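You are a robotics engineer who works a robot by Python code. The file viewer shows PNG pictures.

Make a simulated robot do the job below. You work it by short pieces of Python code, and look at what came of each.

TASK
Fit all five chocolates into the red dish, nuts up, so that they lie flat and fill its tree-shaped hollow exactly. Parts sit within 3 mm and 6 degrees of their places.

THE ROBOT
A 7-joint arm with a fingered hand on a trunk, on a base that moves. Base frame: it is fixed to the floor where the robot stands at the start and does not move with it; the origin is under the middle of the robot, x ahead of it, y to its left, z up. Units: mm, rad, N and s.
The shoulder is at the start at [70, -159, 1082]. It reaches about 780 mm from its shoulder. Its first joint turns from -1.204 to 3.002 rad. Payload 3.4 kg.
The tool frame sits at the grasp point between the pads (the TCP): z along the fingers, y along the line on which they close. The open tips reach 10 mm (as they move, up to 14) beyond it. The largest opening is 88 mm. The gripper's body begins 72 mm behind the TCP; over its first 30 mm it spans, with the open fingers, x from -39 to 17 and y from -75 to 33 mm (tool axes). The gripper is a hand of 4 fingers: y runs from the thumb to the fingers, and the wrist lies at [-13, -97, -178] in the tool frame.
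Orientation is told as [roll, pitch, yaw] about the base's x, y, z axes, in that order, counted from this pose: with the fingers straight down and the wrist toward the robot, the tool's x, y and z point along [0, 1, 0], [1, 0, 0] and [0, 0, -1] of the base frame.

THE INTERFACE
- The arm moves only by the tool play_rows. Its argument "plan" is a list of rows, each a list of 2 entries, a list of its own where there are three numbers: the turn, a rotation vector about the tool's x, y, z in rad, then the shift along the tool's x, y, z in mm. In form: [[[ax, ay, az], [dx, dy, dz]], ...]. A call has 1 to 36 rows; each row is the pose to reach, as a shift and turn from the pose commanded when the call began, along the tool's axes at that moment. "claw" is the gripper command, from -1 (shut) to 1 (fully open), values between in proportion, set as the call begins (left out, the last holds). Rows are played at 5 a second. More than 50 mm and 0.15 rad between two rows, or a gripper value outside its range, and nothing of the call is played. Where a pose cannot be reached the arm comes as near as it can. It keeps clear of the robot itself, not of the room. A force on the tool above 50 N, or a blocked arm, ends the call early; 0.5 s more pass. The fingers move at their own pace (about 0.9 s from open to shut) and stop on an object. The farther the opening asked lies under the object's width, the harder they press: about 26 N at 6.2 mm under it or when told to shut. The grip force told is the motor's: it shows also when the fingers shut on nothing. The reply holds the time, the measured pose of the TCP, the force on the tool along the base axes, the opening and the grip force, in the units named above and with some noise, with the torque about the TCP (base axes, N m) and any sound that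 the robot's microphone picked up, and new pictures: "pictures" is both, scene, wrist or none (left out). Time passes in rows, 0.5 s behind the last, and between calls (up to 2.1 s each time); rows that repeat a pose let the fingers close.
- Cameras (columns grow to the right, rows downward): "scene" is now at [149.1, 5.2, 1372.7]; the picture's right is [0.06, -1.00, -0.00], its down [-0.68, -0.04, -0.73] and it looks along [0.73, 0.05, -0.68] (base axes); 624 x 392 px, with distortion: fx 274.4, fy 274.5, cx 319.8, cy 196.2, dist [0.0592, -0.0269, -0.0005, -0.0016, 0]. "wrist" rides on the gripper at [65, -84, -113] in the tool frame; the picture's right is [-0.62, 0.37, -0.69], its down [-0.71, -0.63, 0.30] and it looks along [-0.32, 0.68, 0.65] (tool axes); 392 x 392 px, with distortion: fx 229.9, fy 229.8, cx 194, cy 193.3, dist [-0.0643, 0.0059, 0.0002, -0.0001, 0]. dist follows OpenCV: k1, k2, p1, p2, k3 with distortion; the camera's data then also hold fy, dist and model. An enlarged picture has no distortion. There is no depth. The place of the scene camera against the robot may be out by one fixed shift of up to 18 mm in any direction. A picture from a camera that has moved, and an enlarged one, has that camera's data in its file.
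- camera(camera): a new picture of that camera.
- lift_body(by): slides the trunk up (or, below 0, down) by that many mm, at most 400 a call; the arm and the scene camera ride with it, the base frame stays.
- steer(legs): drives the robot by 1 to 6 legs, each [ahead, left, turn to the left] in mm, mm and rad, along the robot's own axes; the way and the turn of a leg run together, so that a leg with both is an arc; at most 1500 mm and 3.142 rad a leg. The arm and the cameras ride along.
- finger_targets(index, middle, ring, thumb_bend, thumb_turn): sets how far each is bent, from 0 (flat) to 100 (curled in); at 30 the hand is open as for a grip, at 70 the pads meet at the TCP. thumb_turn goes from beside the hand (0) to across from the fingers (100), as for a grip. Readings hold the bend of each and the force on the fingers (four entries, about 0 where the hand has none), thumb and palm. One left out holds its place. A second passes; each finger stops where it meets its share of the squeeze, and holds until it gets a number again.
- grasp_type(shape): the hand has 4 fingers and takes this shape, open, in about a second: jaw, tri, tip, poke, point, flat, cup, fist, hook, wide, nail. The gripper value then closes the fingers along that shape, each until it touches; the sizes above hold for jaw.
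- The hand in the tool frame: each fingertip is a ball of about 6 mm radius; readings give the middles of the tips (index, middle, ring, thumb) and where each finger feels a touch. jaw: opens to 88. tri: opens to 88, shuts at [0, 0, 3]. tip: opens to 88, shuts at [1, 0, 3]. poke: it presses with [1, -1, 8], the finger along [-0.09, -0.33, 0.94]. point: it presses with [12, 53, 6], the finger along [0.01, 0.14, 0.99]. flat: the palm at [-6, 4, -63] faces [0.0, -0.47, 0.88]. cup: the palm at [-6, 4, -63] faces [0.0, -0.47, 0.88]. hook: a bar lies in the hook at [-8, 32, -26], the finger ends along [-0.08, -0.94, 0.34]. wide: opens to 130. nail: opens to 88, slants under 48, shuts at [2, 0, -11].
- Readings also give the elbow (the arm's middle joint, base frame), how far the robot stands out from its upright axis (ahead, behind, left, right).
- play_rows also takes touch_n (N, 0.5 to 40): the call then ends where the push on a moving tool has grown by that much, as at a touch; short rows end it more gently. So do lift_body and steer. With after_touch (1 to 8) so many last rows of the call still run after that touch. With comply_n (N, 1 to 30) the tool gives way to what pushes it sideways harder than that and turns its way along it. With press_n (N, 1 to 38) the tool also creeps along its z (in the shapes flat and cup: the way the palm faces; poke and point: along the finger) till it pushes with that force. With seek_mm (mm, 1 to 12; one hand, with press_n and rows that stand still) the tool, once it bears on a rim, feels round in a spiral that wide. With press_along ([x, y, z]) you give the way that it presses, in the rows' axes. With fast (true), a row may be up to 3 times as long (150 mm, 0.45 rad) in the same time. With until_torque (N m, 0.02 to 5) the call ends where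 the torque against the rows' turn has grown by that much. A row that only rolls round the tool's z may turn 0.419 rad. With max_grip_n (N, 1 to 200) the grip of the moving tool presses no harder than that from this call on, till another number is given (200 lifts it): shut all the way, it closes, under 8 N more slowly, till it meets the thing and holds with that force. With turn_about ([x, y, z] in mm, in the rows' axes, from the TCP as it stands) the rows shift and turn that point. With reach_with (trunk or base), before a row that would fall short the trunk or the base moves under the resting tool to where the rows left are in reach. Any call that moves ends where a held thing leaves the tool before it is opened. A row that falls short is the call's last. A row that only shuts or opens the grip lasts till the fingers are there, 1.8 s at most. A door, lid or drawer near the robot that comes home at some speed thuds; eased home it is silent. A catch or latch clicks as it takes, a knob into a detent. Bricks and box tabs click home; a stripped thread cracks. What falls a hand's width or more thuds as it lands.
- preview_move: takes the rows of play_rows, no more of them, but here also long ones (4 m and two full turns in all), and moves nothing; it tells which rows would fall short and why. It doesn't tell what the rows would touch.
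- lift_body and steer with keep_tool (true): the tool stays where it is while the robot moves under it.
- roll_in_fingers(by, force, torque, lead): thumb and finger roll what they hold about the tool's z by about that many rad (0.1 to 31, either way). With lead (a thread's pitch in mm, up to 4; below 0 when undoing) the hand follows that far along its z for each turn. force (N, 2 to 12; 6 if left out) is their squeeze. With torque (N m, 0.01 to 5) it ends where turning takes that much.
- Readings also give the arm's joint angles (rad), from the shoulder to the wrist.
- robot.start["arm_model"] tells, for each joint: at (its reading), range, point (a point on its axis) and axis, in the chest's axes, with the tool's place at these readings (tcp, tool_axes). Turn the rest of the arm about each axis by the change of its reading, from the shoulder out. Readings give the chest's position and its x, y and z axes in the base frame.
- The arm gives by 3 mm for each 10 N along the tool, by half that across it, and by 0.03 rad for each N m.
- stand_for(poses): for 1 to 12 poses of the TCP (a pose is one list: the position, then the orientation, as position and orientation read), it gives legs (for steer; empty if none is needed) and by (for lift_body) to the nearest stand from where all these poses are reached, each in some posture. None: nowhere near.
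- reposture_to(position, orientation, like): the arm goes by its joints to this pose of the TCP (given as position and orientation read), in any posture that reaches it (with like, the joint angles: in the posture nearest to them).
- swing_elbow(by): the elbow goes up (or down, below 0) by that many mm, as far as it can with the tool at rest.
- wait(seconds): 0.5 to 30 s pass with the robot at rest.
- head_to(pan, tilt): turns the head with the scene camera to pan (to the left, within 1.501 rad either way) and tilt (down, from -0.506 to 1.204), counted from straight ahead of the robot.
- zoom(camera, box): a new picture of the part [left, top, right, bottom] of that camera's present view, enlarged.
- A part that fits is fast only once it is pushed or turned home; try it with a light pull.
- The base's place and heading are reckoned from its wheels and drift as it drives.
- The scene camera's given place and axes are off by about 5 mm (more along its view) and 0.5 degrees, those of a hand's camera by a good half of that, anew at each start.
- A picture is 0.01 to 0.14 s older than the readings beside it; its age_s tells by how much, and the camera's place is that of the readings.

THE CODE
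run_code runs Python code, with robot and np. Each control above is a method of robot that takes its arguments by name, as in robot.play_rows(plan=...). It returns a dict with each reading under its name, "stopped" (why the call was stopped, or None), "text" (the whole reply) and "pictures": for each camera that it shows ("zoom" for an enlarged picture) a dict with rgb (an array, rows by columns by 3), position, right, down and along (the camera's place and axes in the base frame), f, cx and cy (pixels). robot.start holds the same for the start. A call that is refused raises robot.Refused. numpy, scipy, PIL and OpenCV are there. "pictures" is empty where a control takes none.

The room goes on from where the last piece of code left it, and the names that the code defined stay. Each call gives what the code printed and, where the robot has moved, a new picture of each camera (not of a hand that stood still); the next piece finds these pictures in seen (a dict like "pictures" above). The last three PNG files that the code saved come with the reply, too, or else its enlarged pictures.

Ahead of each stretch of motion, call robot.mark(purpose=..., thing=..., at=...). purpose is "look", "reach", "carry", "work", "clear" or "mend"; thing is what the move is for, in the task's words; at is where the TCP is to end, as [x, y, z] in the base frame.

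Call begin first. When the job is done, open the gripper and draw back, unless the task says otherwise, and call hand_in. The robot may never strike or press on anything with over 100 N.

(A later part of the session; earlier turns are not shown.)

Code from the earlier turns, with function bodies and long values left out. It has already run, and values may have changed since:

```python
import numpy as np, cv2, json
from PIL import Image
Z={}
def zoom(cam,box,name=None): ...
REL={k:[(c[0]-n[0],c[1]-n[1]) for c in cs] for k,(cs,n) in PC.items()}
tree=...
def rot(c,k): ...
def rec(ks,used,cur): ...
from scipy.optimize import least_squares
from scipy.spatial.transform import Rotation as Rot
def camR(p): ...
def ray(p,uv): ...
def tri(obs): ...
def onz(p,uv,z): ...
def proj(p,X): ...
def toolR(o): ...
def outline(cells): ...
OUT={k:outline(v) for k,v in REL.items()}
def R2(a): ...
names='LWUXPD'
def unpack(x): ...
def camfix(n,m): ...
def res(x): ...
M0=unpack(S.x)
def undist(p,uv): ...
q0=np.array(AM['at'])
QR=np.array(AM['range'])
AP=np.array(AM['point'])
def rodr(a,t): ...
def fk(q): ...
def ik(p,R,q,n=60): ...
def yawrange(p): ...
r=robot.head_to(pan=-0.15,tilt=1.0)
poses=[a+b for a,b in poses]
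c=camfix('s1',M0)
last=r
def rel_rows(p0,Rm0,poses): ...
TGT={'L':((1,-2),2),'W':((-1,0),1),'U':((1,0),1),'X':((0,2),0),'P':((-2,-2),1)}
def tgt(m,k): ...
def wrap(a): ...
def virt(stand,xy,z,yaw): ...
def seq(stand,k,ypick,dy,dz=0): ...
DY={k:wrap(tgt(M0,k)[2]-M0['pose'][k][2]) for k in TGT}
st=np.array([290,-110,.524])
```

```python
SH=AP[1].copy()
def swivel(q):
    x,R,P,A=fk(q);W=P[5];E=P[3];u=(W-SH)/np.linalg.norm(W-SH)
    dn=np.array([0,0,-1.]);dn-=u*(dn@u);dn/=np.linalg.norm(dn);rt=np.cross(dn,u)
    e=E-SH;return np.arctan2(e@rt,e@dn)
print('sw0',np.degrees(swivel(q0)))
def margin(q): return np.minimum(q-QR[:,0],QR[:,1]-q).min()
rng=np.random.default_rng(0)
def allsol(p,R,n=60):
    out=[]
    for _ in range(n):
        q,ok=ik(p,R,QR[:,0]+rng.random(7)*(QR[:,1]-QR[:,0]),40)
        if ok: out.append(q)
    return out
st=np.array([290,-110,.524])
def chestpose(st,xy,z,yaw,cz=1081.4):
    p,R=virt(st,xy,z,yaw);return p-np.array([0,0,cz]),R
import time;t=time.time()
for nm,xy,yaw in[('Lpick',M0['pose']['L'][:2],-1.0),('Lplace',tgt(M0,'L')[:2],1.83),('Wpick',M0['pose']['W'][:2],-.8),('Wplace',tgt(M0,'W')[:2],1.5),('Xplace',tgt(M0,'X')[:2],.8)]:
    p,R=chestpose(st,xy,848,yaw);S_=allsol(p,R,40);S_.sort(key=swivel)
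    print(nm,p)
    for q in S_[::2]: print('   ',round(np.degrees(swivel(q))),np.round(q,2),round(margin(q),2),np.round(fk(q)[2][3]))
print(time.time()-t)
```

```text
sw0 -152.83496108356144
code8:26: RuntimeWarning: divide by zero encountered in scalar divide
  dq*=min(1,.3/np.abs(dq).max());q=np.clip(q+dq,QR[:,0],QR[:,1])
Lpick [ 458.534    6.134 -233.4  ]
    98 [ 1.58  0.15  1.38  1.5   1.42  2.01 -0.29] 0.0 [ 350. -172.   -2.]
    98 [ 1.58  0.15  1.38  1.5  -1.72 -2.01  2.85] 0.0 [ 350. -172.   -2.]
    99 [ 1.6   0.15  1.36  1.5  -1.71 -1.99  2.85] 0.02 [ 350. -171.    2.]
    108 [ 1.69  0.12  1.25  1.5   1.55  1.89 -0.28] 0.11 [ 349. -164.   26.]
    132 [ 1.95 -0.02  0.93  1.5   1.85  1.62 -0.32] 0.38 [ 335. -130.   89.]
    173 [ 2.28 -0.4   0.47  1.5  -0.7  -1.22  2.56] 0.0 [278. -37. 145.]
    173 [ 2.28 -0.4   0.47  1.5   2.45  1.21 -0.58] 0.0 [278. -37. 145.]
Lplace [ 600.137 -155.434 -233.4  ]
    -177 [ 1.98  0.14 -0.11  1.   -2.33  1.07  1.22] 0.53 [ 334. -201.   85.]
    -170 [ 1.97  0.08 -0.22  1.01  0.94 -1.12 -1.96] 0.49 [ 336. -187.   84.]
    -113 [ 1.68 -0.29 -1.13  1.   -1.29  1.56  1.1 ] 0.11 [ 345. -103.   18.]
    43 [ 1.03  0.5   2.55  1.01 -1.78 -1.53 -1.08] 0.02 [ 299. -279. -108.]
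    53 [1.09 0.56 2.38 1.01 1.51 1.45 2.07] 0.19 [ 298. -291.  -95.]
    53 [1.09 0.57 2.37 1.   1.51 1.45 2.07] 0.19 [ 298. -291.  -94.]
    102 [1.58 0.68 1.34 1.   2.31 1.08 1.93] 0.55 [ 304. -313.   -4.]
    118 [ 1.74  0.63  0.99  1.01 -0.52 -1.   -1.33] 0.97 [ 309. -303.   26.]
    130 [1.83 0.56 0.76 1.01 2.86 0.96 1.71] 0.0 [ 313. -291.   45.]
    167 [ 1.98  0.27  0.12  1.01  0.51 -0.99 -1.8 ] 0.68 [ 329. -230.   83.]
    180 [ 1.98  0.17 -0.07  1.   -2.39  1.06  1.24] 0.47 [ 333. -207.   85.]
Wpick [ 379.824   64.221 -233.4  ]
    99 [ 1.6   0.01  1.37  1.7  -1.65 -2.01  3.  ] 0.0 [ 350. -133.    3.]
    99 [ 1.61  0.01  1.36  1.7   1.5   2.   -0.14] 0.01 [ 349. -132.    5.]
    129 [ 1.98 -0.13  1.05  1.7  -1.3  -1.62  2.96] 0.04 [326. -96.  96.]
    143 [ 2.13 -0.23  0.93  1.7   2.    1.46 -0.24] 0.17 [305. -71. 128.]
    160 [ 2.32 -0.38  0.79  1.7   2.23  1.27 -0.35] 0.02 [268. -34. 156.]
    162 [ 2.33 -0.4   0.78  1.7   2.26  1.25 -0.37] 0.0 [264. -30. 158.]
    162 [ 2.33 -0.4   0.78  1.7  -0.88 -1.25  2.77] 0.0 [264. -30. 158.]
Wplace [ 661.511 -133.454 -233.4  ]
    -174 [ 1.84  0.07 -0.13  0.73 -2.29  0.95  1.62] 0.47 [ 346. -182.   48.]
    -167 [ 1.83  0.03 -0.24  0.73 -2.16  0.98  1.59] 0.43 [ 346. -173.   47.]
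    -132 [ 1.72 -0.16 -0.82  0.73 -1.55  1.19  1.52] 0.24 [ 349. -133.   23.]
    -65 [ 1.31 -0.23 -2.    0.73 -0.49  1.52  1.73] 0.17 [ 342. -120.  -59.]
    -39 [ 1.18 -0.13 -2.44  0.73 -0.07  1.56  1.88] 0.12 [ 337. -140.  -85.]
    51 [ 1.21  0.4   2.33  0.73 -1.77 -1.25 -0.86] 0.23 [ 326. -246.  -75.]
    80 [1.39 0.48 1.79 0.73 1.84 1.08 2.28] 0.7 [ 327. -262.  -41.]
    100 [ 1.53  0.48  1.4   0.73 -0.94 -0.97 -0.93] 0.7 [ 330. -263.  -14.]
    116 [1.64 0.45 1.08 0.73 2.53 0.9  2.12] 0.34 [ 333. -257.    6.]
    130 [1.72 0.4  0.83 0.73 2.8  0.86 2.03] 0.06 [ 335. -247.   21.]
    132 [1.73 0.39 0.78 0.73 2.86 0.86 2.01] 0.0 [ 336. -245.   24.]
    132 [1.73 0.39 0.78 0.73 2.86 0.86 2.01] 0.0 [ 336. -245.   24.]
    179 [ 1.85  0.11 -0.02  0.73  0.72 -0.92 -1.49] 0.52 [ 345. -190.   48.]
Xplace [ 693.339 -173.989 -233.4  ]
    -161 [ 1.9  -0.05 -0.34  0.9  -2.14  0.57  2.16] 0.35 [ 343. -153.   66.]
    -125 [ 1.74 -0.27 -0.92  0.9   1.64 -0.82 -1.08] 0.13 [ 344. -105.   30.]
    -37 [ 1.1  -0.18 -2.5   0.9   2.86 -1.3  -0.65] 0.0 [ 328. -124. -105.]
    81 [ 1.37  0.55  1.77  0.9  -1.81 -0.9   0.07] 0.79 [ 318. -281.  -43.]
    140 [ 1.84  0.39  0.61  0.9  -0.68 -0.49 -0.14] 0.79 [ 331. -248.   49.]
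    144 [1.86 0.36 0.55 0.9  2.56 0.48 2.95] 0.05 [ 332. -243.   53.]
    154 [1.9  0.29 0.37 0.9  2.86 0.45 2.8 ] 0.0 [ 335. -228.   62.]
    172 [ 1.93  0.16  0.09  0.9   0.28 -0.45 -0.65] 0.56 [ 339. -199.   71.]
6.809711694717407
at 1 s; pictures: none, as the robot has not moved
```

```python
import warnings; warnings.filterwarnings('ignore')
def iksw(p,R,sw,q,n=40):
    q=q.copy()
    for _ in range(n):
        x,Rx,P,A=fk(q);s=swivel(q)
        e=np.r_[(p-x)/200,Rot.from_matrix(R@Rx.T).as_rotvec(),wrap(sw-s)]
        if np.linalg.norm(e)<2e-3: return q,True
        js=np.zeros(7)
        for i in range(4):
            d=q.copy();d[i]+=1e-4;js[i]=wrap(swivel(d)-s)/1e-4
        J=np.vstack([np.cross(A,x-P).T/200,A.T,js])
        dq=J.T@np.linalg.solve(J@J.T+1e-4*np.eye(7),e);dq*=min(1,.4/np.abs(dq).max());q=q+dq
    return q,False
nv=np.array([.948,.317]);tv=np.array([-.317,.948])
def seedq(yc): return np.array([1.7,.3,1.1,1.2,-1.1,-1.1,np.clip(.3-1.5*yc,-2,2.7)])
def best(st,xy,yaw,z=848,cz=1081.4):
    p,R=chestpose(st,xy,z,yaw,cz);b=(-9,None)
    for sw in(1.6,1.95,2.3):
        q,ok=iksw(p,R,sw,seedq(yaw-st[2]),15)
        if ok and q[5]<0 and margin(q)>b[0]: b=(margin(q),q)
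    return b
t=time.time()
for h in(.33,.52,.75):
  rel=h-.323;ext=115*(np.cos(rel)+abs(np.sin(rel)))+110
  for tt in(-230,-130,-30):
    st=np.r_[nv*(495-ext)+tv*tt,h];o=[]
    for k,ys in dict(L=(-1.3,-1.1,-.9),W=(-1.,-.75,-.5)).items():
        v=[(min(best(st,M0['pose'][k][:2],y)[0],best(st,tgt(M0,k)[:2],y+DY[k])[0]),y) for y in ys];o.append((k,np.round(max(v),2)))
    print(np.round(st,2),o,round(best(st,tgt(M0,'X')[:2],.8)[0],2))
print(time.time()-t)
```

```text
[ 328.11 -132.7     0.33] [('L', array([ 0.15, -0.9 ])), ('W', array([ 0.01, -0.75]))] 0.64
[296.41 -37.9    0.33] [('L', array([ 0.2, -0.9])), ('W', array([ 0.02, -0.75]))] 0.88
[264.71  56.9    0.33] [('L', array([ 0.24, -0.9 ])), ('W', array([-0.01, -0.75]))] 0.8
[ 309.64 -138.88    0.52] [('L', array([ 0.23, -0.9 ])), ('W', array([ 0.09, -0.75]))] 0.91
[277.94 -44.08   0.52] [('L', array([ 0.17, -0.9 ])), ('W', array([ 0.11, -0.5 ]))] 0.97
[246.24  50.72   0.52] [('L', array([ 0.23, -0.9 ])), ('W', array([-0.03, -0.75]))] 0.86
[ 293.51 -144.27    0.75] [('L', array([ 0.17, -0.9 ])), ('W', array([ 0.15, -0.5 ]))] 1.05
[261.81 -49.47   0.75] [('L', array([ 0.13, -0.9 ])), ('W', array([ 0.06, -0.5 ]))] 1.07
[230.11  45.33   0.75] [('L', array([ 0.23, -0.9 ])), ('W', array([-0.05, -0.75]))] 0.92
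7.810407638549805
at 1 s; pictures: none, as the robot has not moved
```

```python
def reachleft(q): return q[3]
for st in (np.array([300,-110,.56]),np.array([280,-110,.75])):
  print(st,st[:2]@nv)
  for cz in(1081,1020):
    for k,ys in dict(L=(-.9,-.75,-.6,-.45),W=(-.6,-.45,-.3,-.15,0)).items():
      for y in ys:
        a=best(st,M0['pose'][k][:2],y,cz=cz);b=best(st,tgt(M0,k)[:2],y+DY[k],cz=cz)
        print(cz,k,y,round(a[0],2),None if a[1] is None else np.round(a[1],2),round(b[0],2),None if b[1] is None else np.round(b[1],2))
```

```text
[ 300.   -110.      0.56] 249.52999999999997
1081 L -0.9 0.18 [ 1.98  0.03  0.93  1.61 -1.33 -1.59  2.82] 1.0 [ 1.87  0.6   0.7   1.05 -0.23 -0.99 -1.53]
1081 L -0.75 0.26 [ 2.    0.05  0.93  1.68 -1.41 -1.55  2.74] 0.86 [ 1.81  0.55  0.73  0.92 -0.23 -1.14 -1.66]
1081 L -0.6 0.33 [ 2.02  0.08  0.92  1.75 -1.49 -1.51  2.67] 0.71 [ 1.75  0.49  0.76  0.77 -0.23 -1.3  -1.79]
1081 L -0.45 0.41 [ 2.04  0.1   0.92  1.82 -1.58 -1.46  2.59] 0.54 [ 1.68  0.41  0.8   0.58 -0.25 -1.47 -1.91]
1081 W -0.6 0.11 [ 2.04 -0.11  1.03  1.83 -1.36 -1.55  2.9 ] 0.63 [ 1.47  0.5   1.56  0.67 -0.99 -1.14 -1.13]
1081 W -0.45 0.18 [ 2.05 -0.09  1.03  1.89 -1.45 -1.52  2.82] 0.3 [ 1.53  0.32  1.19  0.33 -0.56 -1.29 -1.45]
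1081 W -0.3 0.26 [ 2.07 -0.07  1.03  1.96 -1.53 -1.48  2.75] -9 None
1081 W -0.15 0.33 [ 2.08 -0.04  1.03  2.02 -1.63 -1.44  2.67] -9 None
1081 W 0 0.39 [ 2.09 -0.01  1.02  2.08 -1.72 -1.39  2.59] -9 None
1020 L -0.9 0.24 [ 2.1   0.08  1.    1.63 -1.26 -1.68  2.76] 0.93 [ 2.01  0.6   0.66  1.07 -0.22 -1.08 -1.47]
1020 L -0.75 0.33 [ 2.12  0.1   1.    1.7  -1.33 -1.64  2.67] 0.79 [ 1.95  0.55  0.7   0.94 -0.21 -1.22 -1.6 ]
1020 L -0.6 0.41 [ 2.14  0.13  1.    1.77 -1.41 -1.59  2.59] 0.63 [ 1.89  0.49  0.73  0.8  -0.22 -1.37 -1.72]
1020 L -0.45 0.47 [ 2.16  0.16  1.    1.84 -1.48 -1.54  2.5 ] 0.47 [ 1.81  0.42  0.77  0.63 -0.23 -1.54 -1.85]
1020 W -0.6 0.18 [ 2.15 -0.04  1.13  1.85 -1.27 -1.64  2.82] 0.67 [ 1.73  0.49  1.14  0.71 -0.62 -1.13 -1.15]
1020 W -0.45 0.26 [ 2.17 -0.02  1.14  1.91 -1.35 -1.61  2.74] 0.39 [ 1.59  0.38  1.54  0.43 -0.92 -1.38 -1.31]
1020 W -0.3 0.35 [ 2.18  0.01  1.14  1.98 -1.43 -1.56  2.65] -9 None
1020 W -0.15 0.44 [ 2.2   0.04  1.14  2.04 -1.51 -1.51  2.56] -9 None
1020 W 0 0.41 [ 2.21  0.08  1.14  2.1  -1.59 -1.46  2.47] -9 None
[ 280.   -110.      0.75] 230.57
1081 L -0.9 0.15 [ 2.03  0.29  0.82  1.73 -1.35 -1.56  2.85] 1.0 [ 1.97  0.84  0.57  1.09 -0.23 -1.01 -1.57]
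1081 L -0.75 0.22 [ 2.05  0.3   0.81  1.8  -1.44 -1.53  2.78] 0.85 [ 1.89  0.8   0.63  0.97 -0.23 -1.15 -1.7 ]
1081 L -0.6 0.3 [ 2.07  0.32  0.81  1.87 -1.52 -1.49  2.7 ] 0.71 [ 1.82  0.74  0.69  0.83 -0.24 -1.3  -1.82]
1081 L -0.45 0.38 [ 2.1   0.35  0.79  1.94 -1.61 -1.44  2.63] 0.55 [ 1.74  0.68  0.74  0.67 -0.26 -1.46 -1.94]
1081 W -0.6 0.06 [ 2.07  0.13  0.92  1.95 -1.38 -1.53  2.94] 0.72 [ 1.45  0.78  1.59  0.76 -1.   -1.14 -1.14]
1081 W -0.45 0.13 [ 2.09  0.15  0.92  2.02 -1.47 -1.5   2.87] 0.49 [ 1.67  0.6   0.78  0.52 -0.2  -1.2  -1.53]
1081 W -0.3 0.23 [ 1.83  0.32  1.15  2.08 -1.75 -1.76  2.77] -9 None
1081 W -0.15 0.29 [ 2.12  0.19  0.91  2.14 -1.66 -1.43  2.72] -9 None
1081 W 0 0.31 [ 2.13  0.22  0.89  2.2  -1.75 -1.39  2.63] -9 None
1020 L -0.9 0.22 [ 2.16  0.32  0.87  1.75 -1.27 -1.66  2.78] 0.85 [ 1.94  0.96  0.94  1.11 -0.6  -1.16 -1.32]
1020 L -0.75 0.3 [ 2.19  0.34  0.86  1.82 -1.35 -1.62  2.7 ] 0.78 [ 2.06  0.79  0.55  0.99 -0.22 -1.23 -1.63]
1020 L -0.6 0.39 [ 2.21  0.36  0.86  1.89 -1.43 -1.57  2.61] 0.63 [ 1.98  0.74  0.61  0.86 -0.22 -1.38 -1.76]
1020 L -0.45 0.48 [ 2.24  0.39  0.85  1.96 -1.5  -1.52  2.53] 0.48 [ 1.89  0.68  0.67  0.71 -0.24 -1.53 -1.88]
1020 W -0.6 0.14 [ 2.19  0.19  1.01  1.97 -1.28 -1.62  2.86] 0.76 [ 1.6   0.8   1.53  0.79 -0.98 -1.22 -1.07]
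1020 W -0.45 0.23 [ 2.21  0.21  1.01  2.04 -1.36 -1.59  2.78] 0.54 [ 1.82  0.61  0.72  0.58 -0.21 -1.26 -1.45]
1020 W -0.3 0.31 [ 2.23  0.24  1.01  2.1  -1.44 -1.55  2.69] -9 None
1020 W -0.15 0.35 [ 2.25  0.27  1.    2.16 -1.52 -1.5   2.6 ] -9 None
1020 W 0 0.29 [ 2.27  0.3   0.99  2.22 -1.6  -1.45  2.5 ] -9 None
at 1 s; pictures: none, as the robot has not moved
```

```python
c1=camfix('shelf1',M0);c0=camfix('s0',M0)
for nm,uv in dict(foot=(265,344),foot2=(280,336)).items(): q=onz(c1,uv,0);print(nm,q,q[:2]@nv,q[:2]@tv)
q=onz(c1,(52,221),816);print('corner',q,q[:2]@nv,q[:2]@tv)
for z in(50,100,150,200,250): q=onz(c1,(258,314),z);print('low',z,q[:2]@nv,q[:2]@tv)
for z in(400,450,500,550,600): q=onz(c1,(202,267),z);print('up',z,q[:2]@nv,q[:2]@tv)
Z['w0']=robot.start['pictures']['wrist']
# the right front corner of the dark tray on the upper shelf
print(tri([(c1,(579,78)),(Z['w0'],undist(Z['w0'],(121,237)))]))
```

```text
foot [432.595 375.237   0.   ] 529.050400314851 218.59213872073659
foot2 [443.985 341.493   0.   ] 529.1511852474156 182.99237408612265
corner [403.927 354.578 816.   ] 495.324300953066 208.09547034785257
low 50 582.4618002600971 202.40289000364277
low 100 564.5577086282565 192.714888110967
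low 150 546.6536169964158 183.02688621829122
low 200 528.7495253645751 173.3388843256155
low 250 510.84543373273453 163.6508824329397
up 400 578.6840241498843 194.7923087910818
up 450 554.3621579265196 181.9255151144106
up 500 530.0402917031549 169.05872143773942
up 550 505.71842547979026 156.19192776106829
up 600 481.3965592564256 143.32513408439715
(array([ 711.259, -353.543,  476.905]), [np.float64(5.073574624633499), np.float64(5.073574624633491)])
at 1 s; pictures: none, as the robot has not moved
```

```python
ST=np.array([303,-110,.56]);th=ST[2]
leg=R2(-th/2)@ST[:2]/np.sinc(th/2/np.pi);print(leg)
hp=ST[:2]+R2(th)@np.array([497,-236])
robot.mark(purpose='reach',thing='the chocolates',at=[float(hp[0]),float(hp[1]),1002.])
r=robot.steer(legs=[[float(leg[0]),float(leg[1]),float(th)]]);last=r;print(r['text'])
```

```text
[ 264.24 -191.95]
time: 4.6
position: [853.4, -44.7, 1000.9]
orientation: [0.001, 0.003, 0.563]
force: [0.1, 0.4, -0.2]
torque: [0.01, -0.02, -0.03]
gripper_width: 87.8
grasp_force: 0.0
shape: jaw
bend: [30.0, 30.0, 30.0, 30.0, 97.0]
finger forces: [0.0, 0.0, 0.0, 0.0, 0.0, 0.0]
fingertips: [[4.3, 48.8, 2.2], [-9.0, 49.4, 3.1], [-23.5, 50.0, -0.4], [0.1, -49.9, 1.3]]
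joint angles: [2.787, -0.234, -0.464, 2.011, -1.92, 0.548, 1.897]
elbow: [525.7, -98.6, 1328.2]
trunk travel left (down, up): [-704.0, 136.0]
robot x, y, heading: [304.9, -106.3, 0.565]
stands out: [560.0, 255.0, 259.0, 302.0]
chest position: [309.1, -109.8, 1080.4]
chest axes: [[0.8445, 0.5355, -0.0009], [-0.5355, 0.8445, 0.0012], [0.0014, -0.0006, 1.0]]
head pan, tilt: [-0.148, 1.0]
at 5 s; pictures: scene, wrist
```

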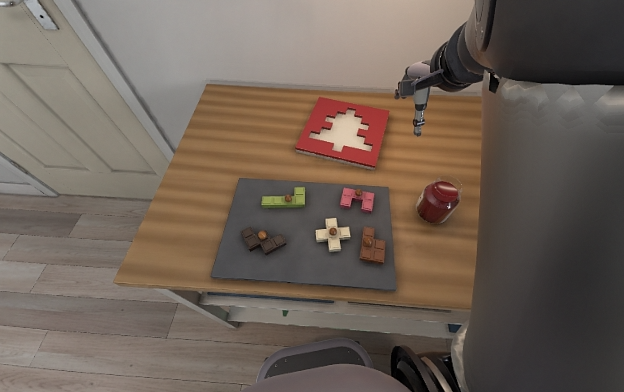

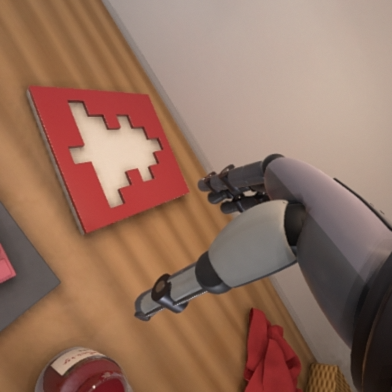

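```python
def grab(cam,box,name):
    p=zoom(cam,box,name);p['cam']=cam;p['state']=last;return p
for n,b in dict(aL=[252,178,316,218],aW=[232,220,296,260],aU=[326,180,390,220],aX=[301,215,365,255],aP=[341,225,405,265]).items(): grab('scene',b,n)
grab('scene',[285,92,405,172],'aD');grab('wrist',[20,70,195,245],'aDw');grab('wrist',[55,90,175,210],'aDw2')
grab('scene',[385,55,465,145],'ahand')
def sheet(names,fn,cols=2,ims=None):
    ims=ims or [Z[n]['rgb'] for n in names];h=max(i.shape[0] for i in ims);w=max(i.shape[1] for i in ims)
    S=np.zeros((h*((len(ims)+cols-1)//cols),w*cols,3),np.uint8)
    for i,im in enumerate(ims): S[i//cols*h:i//cols*h+im.shape[0],i%cols*w:i%cols*w+im.shape[1]]=im
    Image.fromarray(S).save(fn)
sheet(['aL','aW','aU','aX','aP','aD'],'s1.png');sheet(['aDw','aDw2','ahand'],'s2.png',2)
```

```text
at 5 s; pictures: s1.png, s2.png
```

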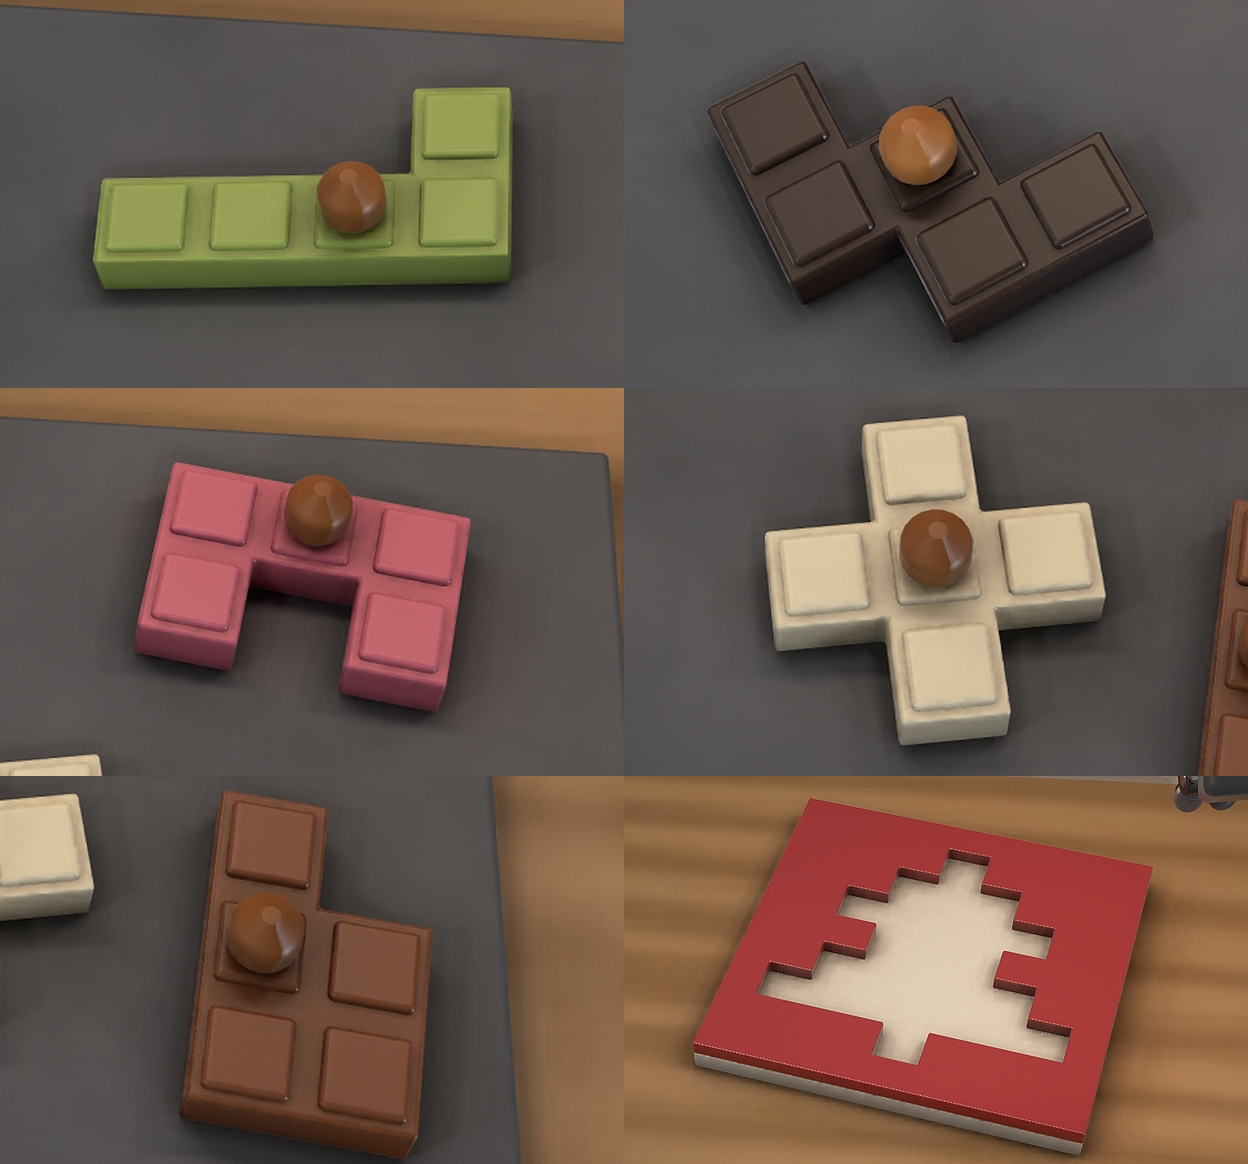

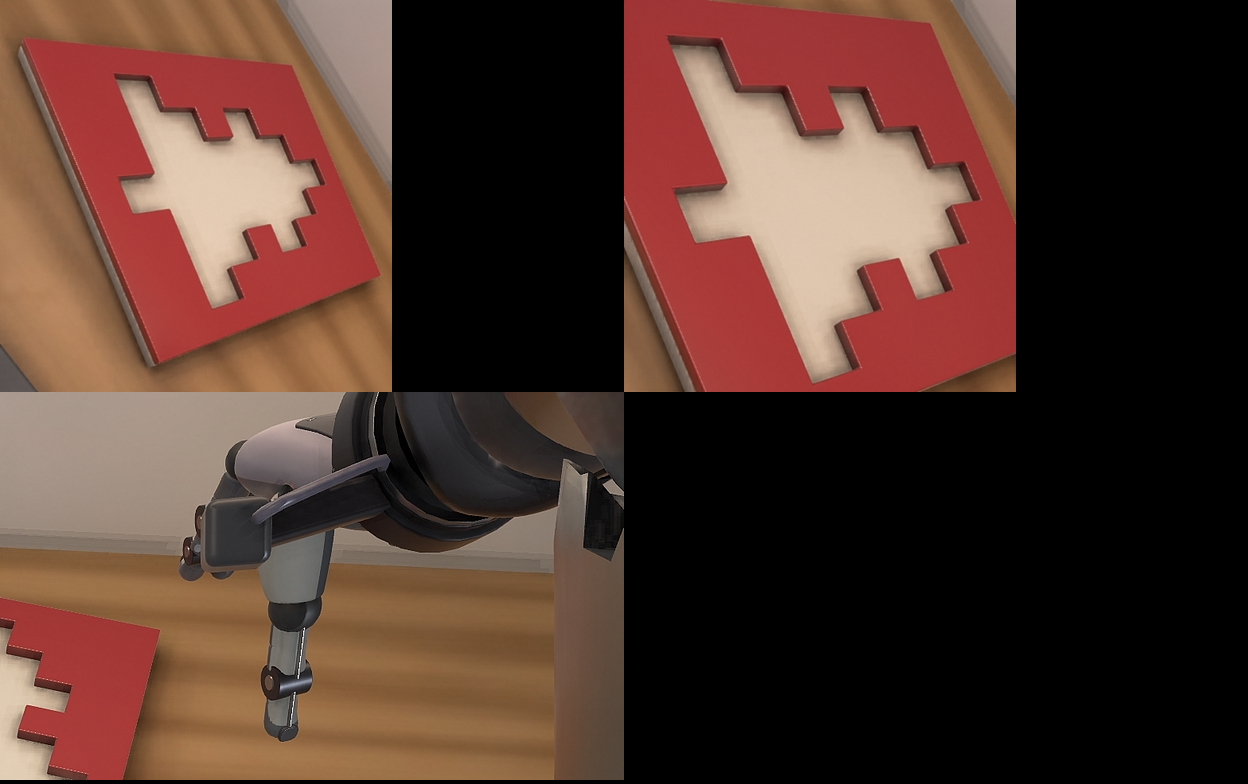

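```python
lib=r'''
from scipy.ndimage import map_coordinates, gaussian_filter
from matplotlib.path import Path as MPath
''' 
from scipy.ndimage import map_coordinates, gaussian_filter
def offs(P,g):  # P ccw in cell units -> unit outward corner directions
    d1=P-np.roll(P,1,0);d2=np.roll(P,-1,0)-P
    d1=d1/np.linalg.norm(d1,axis=1)[:,None];d2=d2/np.linalg.norm(d2,axis=1)[:,None]
    return np.c_[d1[:,1],-d1[:,0]]+np.c_[d2[:,1],-d2[:,0]]
CELLS={k:set(v) for k,v in REL.items()};CELLS['D']=tree
# parameters: name -> value, prior (mean, sigma)
PV={};PR={}
def setp(n,v,s=None,mean=None):
    PV[n]=np.atleast_1d(np.array(v,float)).copy()
    if s is not None: PR[n]=(PV[n].copy() if mean is None else np.atleast_1d(np.array(mean,float)),np.broadcast_to(np.array(s,float),PV[n].shape).copy())
def cam(n,V):
    p=Z[n];M=camR(p) if 'M' not in p else p['M'];p['M']=M
    e=V[p['cam']]+(V[p['grp']] if p.get('grp') in V else 0)
    return p['position']+M.T@e[:3],Rot.from_rotvec(e[3:6]).as_matrix()@M,p['f']*(1+V['f'+p['cam']][0]),p['cx'],p['cy']
def pj(C,X):
    c=(np.atleast_2d(X)-C[0])@C[1].T
    return np.c_[C[2]*c[:,0]/c[:,2]+C[3],C[2]*c[:,1]/c[:,2]+C[4]]
def frame(o,V,n=None):
    """object frame: origin on the underside (pieces) or on the floor of the hollow (dish)"""
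    v=V[o];k=o[0]
    if len(v)==3:
        z=V['zf'][0] if (k=='D' or o.endswith('in')) else V['zm'][0]
        return np.r_[v[:2],z],Rot.from_rotvec([0,0,v[2]]).as_matrix()
    return v[[0,1,3]],Rot.from_rotvec([v[4],v[5],0]).as_matrix()@Rot.from_rotvec([0,0,v[2]]).as_matrix()
# local point = cellcoords*c + nrm*size[kind] ; z by level
def local(k,A,V):
    # A columns: cx,cy,nx,ny,kind(0 piece,1 hollow,2 pad,3 outer x,4 outer y, 5 none),level(0 bottom,1 top,2 dish top,3 pad top,4 nut centre)
    sz=np.array([-V['g'][0],V['gd'][0],V['pad'][0],V['dout'][0],V['dout'][1],0]);zz=np.array([0,V['h'][0],V['hd'][0],V['h'][0]+V['pad'][1],V['h'][0]+V['nut'][0]])
    return np.c_[A[:,:2]*V['c'][0]+A[:,2:4]*sz[A[:,4].astype(int)][:,None],zz[A[:,5].astype(int)]]
def world(o,A,V):
    t,Rm=frame(o,V);return local(o[0],A,V)@Rm.T+t
def inside(k,xy,V,m):
    c=V['c'][0];ok=np.ones(len(xy),bool)
    grid=np.zeros((21,21),bool)
    for a,b in CELLS[k]: grid[a+10,b+10]=True
    res=[]
    for dx in(-1,1):
        for dy in(-1,1):
            ij=np.clip(np.round((xy+np.array([dx,dy])*abs(m))/c).astype(int)+10,0,20);res.append(grid[ij[:,0],ij[:,1]])
    return np.all(res,0) if m>=0 else np.any(res,0)
def hidden(X,C,o,V,own):
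    t,Rm=frame(o,V);k=o[0];Xl=(X-t)@Rm;cl=(C[0]-t)@Rm;d=cl-Xl;d/=np.linalg.norm(d,axis=1)[:,None]
    H=V['hd'][0] if k=='D' else V['h'][0];hid=np.zeros(len(X),bool)
    for s in np.arange(1.,40,1.):
        Q=Xl+d*s;low=(Q[:,2]<H+(-.2 if own else 1.5))&(Q[:,2]>(-.01 if own else -1))
        if k=='D': hid|=low&~inside(k,Q[:,:2],V,-V['gd'][0]-.2)&(np.abs(Q[:,0])<V['dout'][0]-1)&(np.abs(Q[:,1])<V['dout'][1]-1)
        else: hid|=low&inside(k,Q[:,:2],V,V['g'][0]+.2 if own else -.5)
    if k!='D':
        nc=np.array([0,0,V['h'][0]+V['nut'][0]]);w=nc-Xl;al=(w*d).sum(1)
        hid|=(np.linalg.norm(w-d*al[:,None],axis=1)<V['nut'][1]+2)&(al>0)
    return hid
def edgepts(n,o,V,step=3.,crease=True):
    k=o[0];C=cam(n,V);t,Rm=frame(o,V);cl=(C[0]-t)@Rm;P=OUT[k];O=offs(P,0);c=V['c'][0];A=[];T=[];K=[]
    for i in range(len(P)):
        a,b=P[i],P[(i+1)%len(P)];L=np.linalg.norm(b-a)*c;d=(b-a)/np.linalg.norm(b-a);nr=np.array([d[1],-d[0]])
        for s in np.linspace(3,L-3,max(2,int(L/step))):
            q=a+d*s/c;v=cl[:2]-q*c;fc=v@nr/np.linalg.norm(cl-np.r_[q*c,0])
            if k=='D':
                if fc>0.02: A.append([*q,*nr,1,2]);T.append(d);K.append(0)
                elif fc<-.12:
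                    A.append([*q,*nr,1,0]);T.append(d);K.append(1)
                    if crease and fc<-.3: A.append([*q,*nr,1,2]);T.append(d);K.append(2)
            else:
                if fc<-.02: A.append([*q,*nr,0,1]);T.append(d);K.append(0)
                elif fc>.12:
                    A.append([*q,*nr,0,0]);T.append(d);K.append(1)
                    if crease and fc>.3: A.append([*q,*nr,0,1]);T.append(d);K.append(2)
    if k=='D':
        for nr,kd in(((1,0),3),((-1,0),3),((0,1),4),((0,-1),4)):
            nr=np.array(nr,float);d=np.array([-nr[1],nr[0]])
            if (cl[:2]-nr*V['dout'][kd-3])@nr<0:
                for s in np.linspace(-3.9,3.9,30): A.append([*(d*s),*nr,kd,2]);T.append(d);K.append(3)
    A=np.array(A);T=np.c_[np.array(T),np.zeros(len(T))]@Rm.T
    return A,T,np.array(K)
def labim(n):
    p=Z[n]
    if 'lab' not in p: p['lab']=gaussian_filter(cv2.cvtColor(p['rgb'].astype(np.float32)/255,cv2.COLOR_RGB2Lab),(.8,.8,0))
    return p['lab']
def search(n,uv,nn,rng_,wl=.7):
    im=labim(n);s=np.arange(-rng_-1,rng_+1.01,.5);Q=uv[:,None]+nn[:,None]*s[None,:,None];tt=np.c_[-nn[:,1],nn[:,0]]
    pr=0
    for o in(-1.5,0,1.5):
        QQ=Q+tt[:,None]*o;pr=pr+np.stack([map_coordinates(im[...,j],[QQ[...,1],QQ[...,0]],order=1,mode='nearest') for j in range(3)],-1)/3
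    g=(pr[:,2:]-pr[:,:-2])*np.array([wl,1,1]);g=np.linalg.norm(g,axis=2);s=s[1:-1]
    j=np.argmax(g*np.exp(-.5*(s/(1.2*rng_))**2),1);j=np.clip(j,1,len(s)-2);i=np.arange(len(uv))
    a,b,c=g[i,j-1],g[i,j],g[i,j+1];off=np.clip(.5*(a-c)/np.minimum(a-2*b+c,-1e-6),-1,1)*.5
    return s[j]+off,b
def measure(n,o,V,rmm,others=(),gmin=1.5,crease=True,step=3.):
    A,T,K=edgepts(n,o,V,step,crease);C=cam(n,V);X=world(o,A,V);uv=pj(C,X);H,W=Z[n]['rgb'].shape[:2]
    ok=(uv[:,0]>4)&(uv[:,0]<W-5)&(uv[:,1]>4)&(uv[:,1]<H-5)&(((X-C[0])@C[1][2])>20)&~hidden(X,C,o,V,True)
    for o2 in others:
        if o2!=o: ok&=~hidden(X,C,o2,V,False)
    if 'mask' in Z[n]:
        ij=np.clip(np.round(uv).astype(int),0,[W-1,H-1]);ok&=~Z[n]['mask'][ij[:,1],ij[:,0]]
    A,T,K,X,uv=A[ok],T[ok],K[ok],X[ok],uv[ok]
    if len(A)<3: return None
    t=pj(C,X+T)-uv;t/=np.linalg.norm(t,axis=1)[:,None];nn=np.c_[-t[:,1],t[:,0]]
    sc=C[2]/np.median((X-C[0])@C[1][2]);d,g=search(n,uv,nn,max(2,rmm*sc));ok=g>gmin
    return dict(n=n,o=o,A=A[ok],K=K[ok],nn=nn[ok],uv=(uv+nn*d[:,None])[ok],sc=sc,sig=np.where(K[ok]==0,1,np.where(K[ok]==3,1,2.))*max(.6,.2*sc))
def eres(m,V): return ((pj(cam(m['n'],V),world(m['o'],m['A'],V))-m['uv'])*m['nn']).sum(1)
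def solve(free,ms=(),pts=(),extra=None,V=None,cov=False):
    V=V or PV;ix=np.cumsum([0]+[len(V[f]) for f in free])
    def un(x):
        U=dict(V)
        for f,a,b in zip(free,ix[:-1],ix[1:]): U[f]=x[a:b]
        return U
    def rob(r): return np.sign(r)*np.sqrt(np.log1p((r/1.2)**2))*1.2
    def fun(x):
        U=un(x);r=[rob(eres(m,U)/m['sig'])*.5 for m in ms]
        for n,o,A,uv,sg in pts: r.append((pj(cam(n,U),world(o,np.array([A],float),U))[0]-uv)/sg)
        r+=[(U[f]-PR[f][0])/PR[f][1] for f in free if f in PR]
        if extra: r.append(extra(U))
        return np.concatenate(r)
    x0=np.concatenate([V[f] for f in free])
    S=least_squares(lambda d:fun(x0+d),np.zeros(len(x0)),x_scale='jac',diff_step=None,max_nfev=25)
    U=un(x0+S.x)
    for f in free: V[f]=U[f].copy()
    if cov:
        sd=np.sqrt(np.diag(np.linalg.pinv(S.jac.T@S.jac)));return {f:sd[a:b] for f,a,b in zip(free,ix[:-1],ix[1:])}
def overlay(n,objs,V=None,ms=(),up=1):
    V=V or PV;im=cv2.resize(Z[n]['rgb'],None,fx=up,fy=up,interpolation=cv2.INTER_CUBIC);C=cam(n,V)
    for o in objs:
        A,T,K=edgepts(n,o,V,1.5);X=world(o,A,V);ok=~hidden(X,C,o,V,True)&(((X-C[0])@C[1][2])>20)
        for u in pj(C,X[ok]):
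            if np.abs(u).max()<3000: cv2.circle(im,tuple(int(v) for v in np.round((u+.5)*up-.5)),0,(0,255,255),-1)
        if o[0]!='D':
            X=world(o,np.array([[0,0,0,0,5,4.]]),V);u=pj(C,X)[0];zc=((X-C[0])@C[1][2])[0]
            if zc>20 and np.abs(u).max()<3000: cv2.circle(im,tuple(int(v) for v in np.round((u+.5)*up-.5)),int(V['nut'][1]*C[2]/zc*up),(0,255,255),1)
    return im
setp('scene',[0]*6,[12,12,12,.009,.009,.009]);setp('wrist',[0]*6,[2.5,2.5,3.5,.005,.005,.005]);setp('fscene',0,.001);setp('fwrist',0,.001)
setp('c',23,2);setp('g',.5,1);setp('gd',.5,1);setp('pad',[8,1.5],[2,1]);setp('dout',[105,105],20);setp('h',11.4,3);setp('hd',7,3);setp('nut',[9,7.6],[3,2]);setp('zm',822,20);setp('zf',830,20)
for k in names: setp(k,M0['pose'][k])
def cp(k,c,lv):
    P=OUT[k];i=np.argmin(np.linalg.norm(P-np.array(c),axis=1));assert np.allclose(P[i],c),(k,c)
    return [*c,*offs(P,0)[i],1 if k=='D' else 0,lv]
pts=[]
for n,k,L in[('aL','L',[((-2.5,.5),101,179),((-2.5,-.5),93,261),((1.5,1.5),511,88),((.5,1.5),414,88),((1.5,-.5),511,254)]),
('aW','W',[((-1.5,-.5),181,62),((-1.5,-1.5),83,108),((1.5,1.5),529,211),((.5,1.5),478,131),((1.5,-.5),326,322)]),
('aU','U',[((-1.5,.5),174,75),((1.5,.5),470,130),((1.5,-1.5),444,295),((-1.5,-1.5),137,238)]),
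('aX','X',[((-.5,1.5),238,35),((.5,1.5),342,27),((1.5,.5),466,114),((-1.5,.5),141,144),((.5,-1.5),387,328)]),
('aP','P',[((-.5,1.5),223,15),((.5,1.5),327,30),((1.5,.5),432,153),((1.5,-1.5),417,362),((-.5,-1.5),180,322)]),
('aD','D',[((-.5,3.5),326,73),((.5,3.5),366,81),((-3.5,-1.5),145,186),((-3.5,-2.5),133,216),((3.5,-1.5),447,252),((3.5,-2.5),439,286),((-.5,-3.5),249,278),((.5,-3.5),296,288)]),
('aDw2','D',[((-3.5,-2.5),44,36),((-3.5,-1.5),98,39),((-.5,-3.5),49,189),((.5,-3.5),72,243),((3.5,-2.5),189,384),((3.5,-1.5),236,368),((.5,3.5),356,199),((-.5,3.5),343,163)])]:
    for c,u,v in L: pts.append((n,k,cp(k,c,2 if k=='D' else 1),np.array([u,v]),2.))
NUT=[0,0,0,0,5,4]
for n,k,u,v in[('aL','L',351,197),('aW','W',294,145),('aU','U',319,123),('aX','X',312,160),('aP','P',266,157)]: pts.append((n,k,NUT,np.array([u,v]),1.5))
for n,k,c,u,v in[('aL','L',(-2.5,-.5),103,290),('aU','U',(1.5,-1.5),438,324),('aX','X',(-.5,-1.5),275,358)]: pts.append((n,k,cp(k,c,0),np.array([u,v]),2.))
def tipsw(s): return np.array(s['position'])+np.array(s['fingertips'])@toolR(s['orientation']).T
tA=tipsw(last)
def ex(U): return np.r_[(pj(cam('ahand',U),tA[0])[0]-(191,178))/4,(U['zf']-U['zm']-8)/3]
solve(['scene','wrist','c','g','gd','h','hd','nut','zm','zf']+list(names),pts=pts,extra=ex)
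print(PV);print(pj(cam('ahand',PV),tA))
sheet(None,'s1.png',2,[overlay('a'+k,[k]) for k in names])
sheet(None,'s2.png',2,[overlay(n,['D']) for n in('aDw','aDw2')])
```

```text
{'scene': array([ 3.896,  9.121,  7.031, -0.008, -0.006, -0.008]), 'wrist': array([-0.75 ,  1.3  , -0.522,  0.001,  0.003,  0.003]), 'fscene': array([0.]), 'fwrist': array([0.]), 'c': array([23.568]), 'g': array([0.592]), 'gd': array([0.149]), 'pad': array([8. , 1.5]), 'dout': array([105., 105.]), 'h': array([11.944]), 'hd': array([4.668]), 'nut': array([7.799, 7.6  ]), 'zm': array([814.589]), 'zf': array([820.471]), 'L': array([693.66 , 134.841,  -1.143]), 'W': array([595.59 , 142.582,  -2.19 ]), 'U': array([768.374,  -1.171,  -1.39 ]), 'X': array([658.095,  15.693,  -1.065]), 'P': array([666.069, -55.587,  -1.361]), 'D': array([955.088, 100.359,  -1.464])}
[[191.835 180.194]
 [220.022 178.043]
 [253.32  167.135]
 [279.607 335.707]]
at 5 s; pictures: s1.png, s2.png
```

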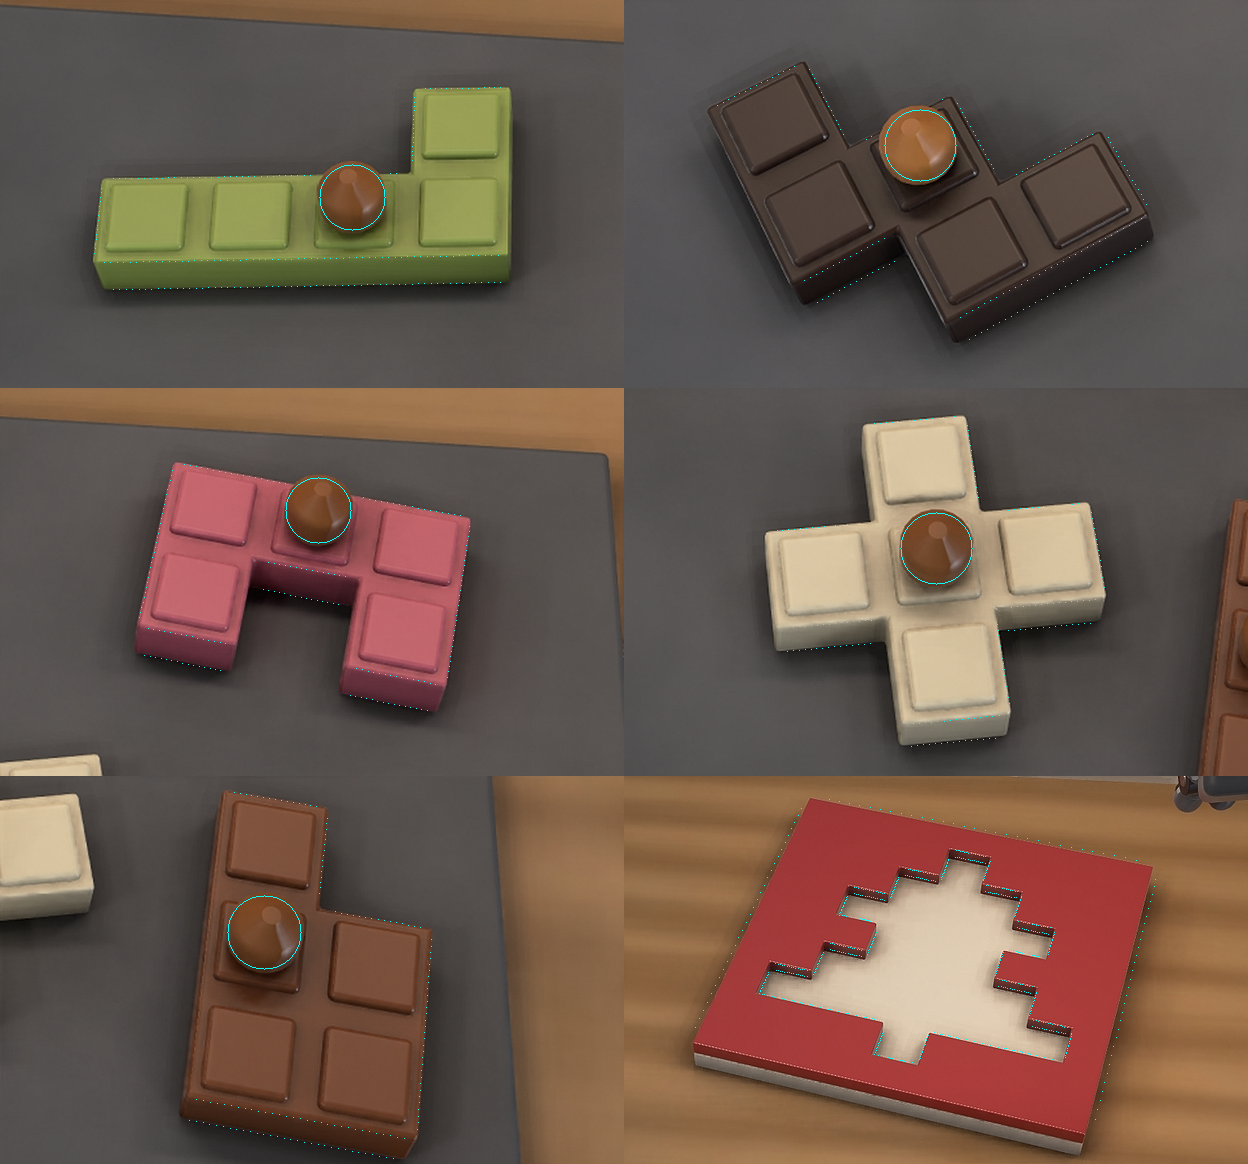

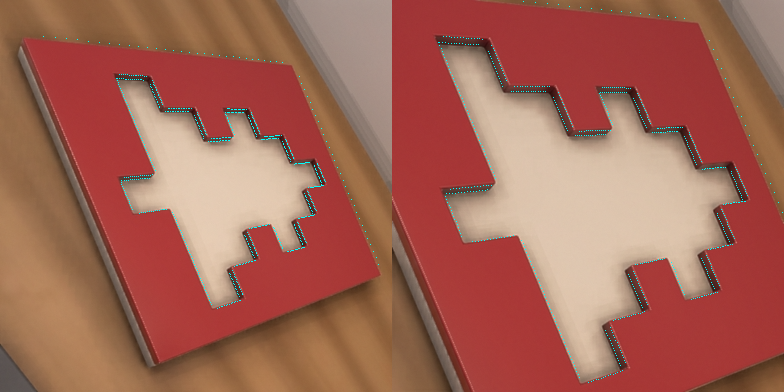

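```python
PV['hd'][:]=8;PV['zf']-=3.3;PV['dout'][:]=101;PV['nut'][1]=8
grab('scene',[295,105,355,165],'aD1');grab('scene',[320,110,385,165],'aD2')
del PR['zm'],PR['zf']
VIEW=[('a'+k,k) for k in names]+[('aDw','D'),('aDw2','D'),('aD1','D'),('aD2','D')]
nutpts=[p for p in pts if p[2] is NUT]
def ex(U): return np.r_[(pj(cam('ahand',U),tA[0])[0]-(191,178))/4]
for rmm in(2,1.2,.8):
    ms=[measure(n,o,PV,rmm) for n,o in VIEW]
    sd=solve(['scene','wrist','c','g','gd','h','hd','nut','zm','zf','dout']+list(names),ms,nutpts,extra=ex,cov=True)
for k in sd: print(k,PV[k],sd[k])
for m in ms:
    e=eres(m,PV)/m['sc'];print(m['n'],len(e),[(int(k),round(float(np.median(np.abs(e[m['K']==k]))),2)) for k in np.unique(m['K'])])
sheet(None,'s1.png',2,[overlay(n,[o]) for n,o in VIEW if n in('aD1','aD2','aL','aU','aDw2','aW')])
```

```text
scene [ 2.428  8.322  3.446 -0.003 -0.008 -0.007] [3.734 3.92  9.894 0.001 0.003 0.004]
wrist [-0.573  1.473  0.03   0.003  0.004  0.004] [1.463 1.533 3.447 0.003 0.002 0.003]
c [23.713] [0.671]
g [0.601] [0.068]
gd [0.643] [0.05]
h [11.86] [0.41]
hd [6.784] [0.226]
nut [7.796 7.6  ] [0.383 2.   ]
zm [813.199] [9.306]
zf [813.808] [9.181]
dout [103.482 103.707] [2.925 2.942]
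L [691.934 135.46   -1.143] [3.092 5.02  0.005]
W [592.895 143.501  -2.205] [4.631 5.31  0.006]
U [767.52   -1.63   -1.393] [3.271 1.726 0.006]
X [656.645  15.375  -1.062] [3.402 2.148 0.005]
P [664.821 -56.661  -1.358] [3.297 1.791 0.006]
D [957.132 101.695  -1.463] [7.301 4.072 0.004]
aL 100 [(0, 0.04), (1, 0.12), (2, 0.09)]
aW 70 [(0, 0.12), (1, 0.08), (2, 0.61)]
aU 90 [(0, 0.09), (1, 0.05), (2, 0.08)]
aX 84 [(0, 0.03), (1, 0.07), (2, 0.04)]
aP 66 [(0, 0.03), (1, 0.11), (2, 0.12)]
aD 378 [(0, 0.12), (1, 0.06), (2, 0.03), (3, 0.03)]
aDw 392 [(0, 0.08), (1, 0.09), (2, 0.11), (3, 0.06)]
aDw2 368 [(0, 0.02), (1, 0.09), (2, 0.06), (3, 0.02)]
aD1 313 [(0, 0.04), (1, 0.11), (2, 0.02), (3, 0.11)]
aD2 302 [(0, 0.07), (1, 0.17), (2, 0.03), (3, 0.13)]
at 5 s; pictures: s1.png
```

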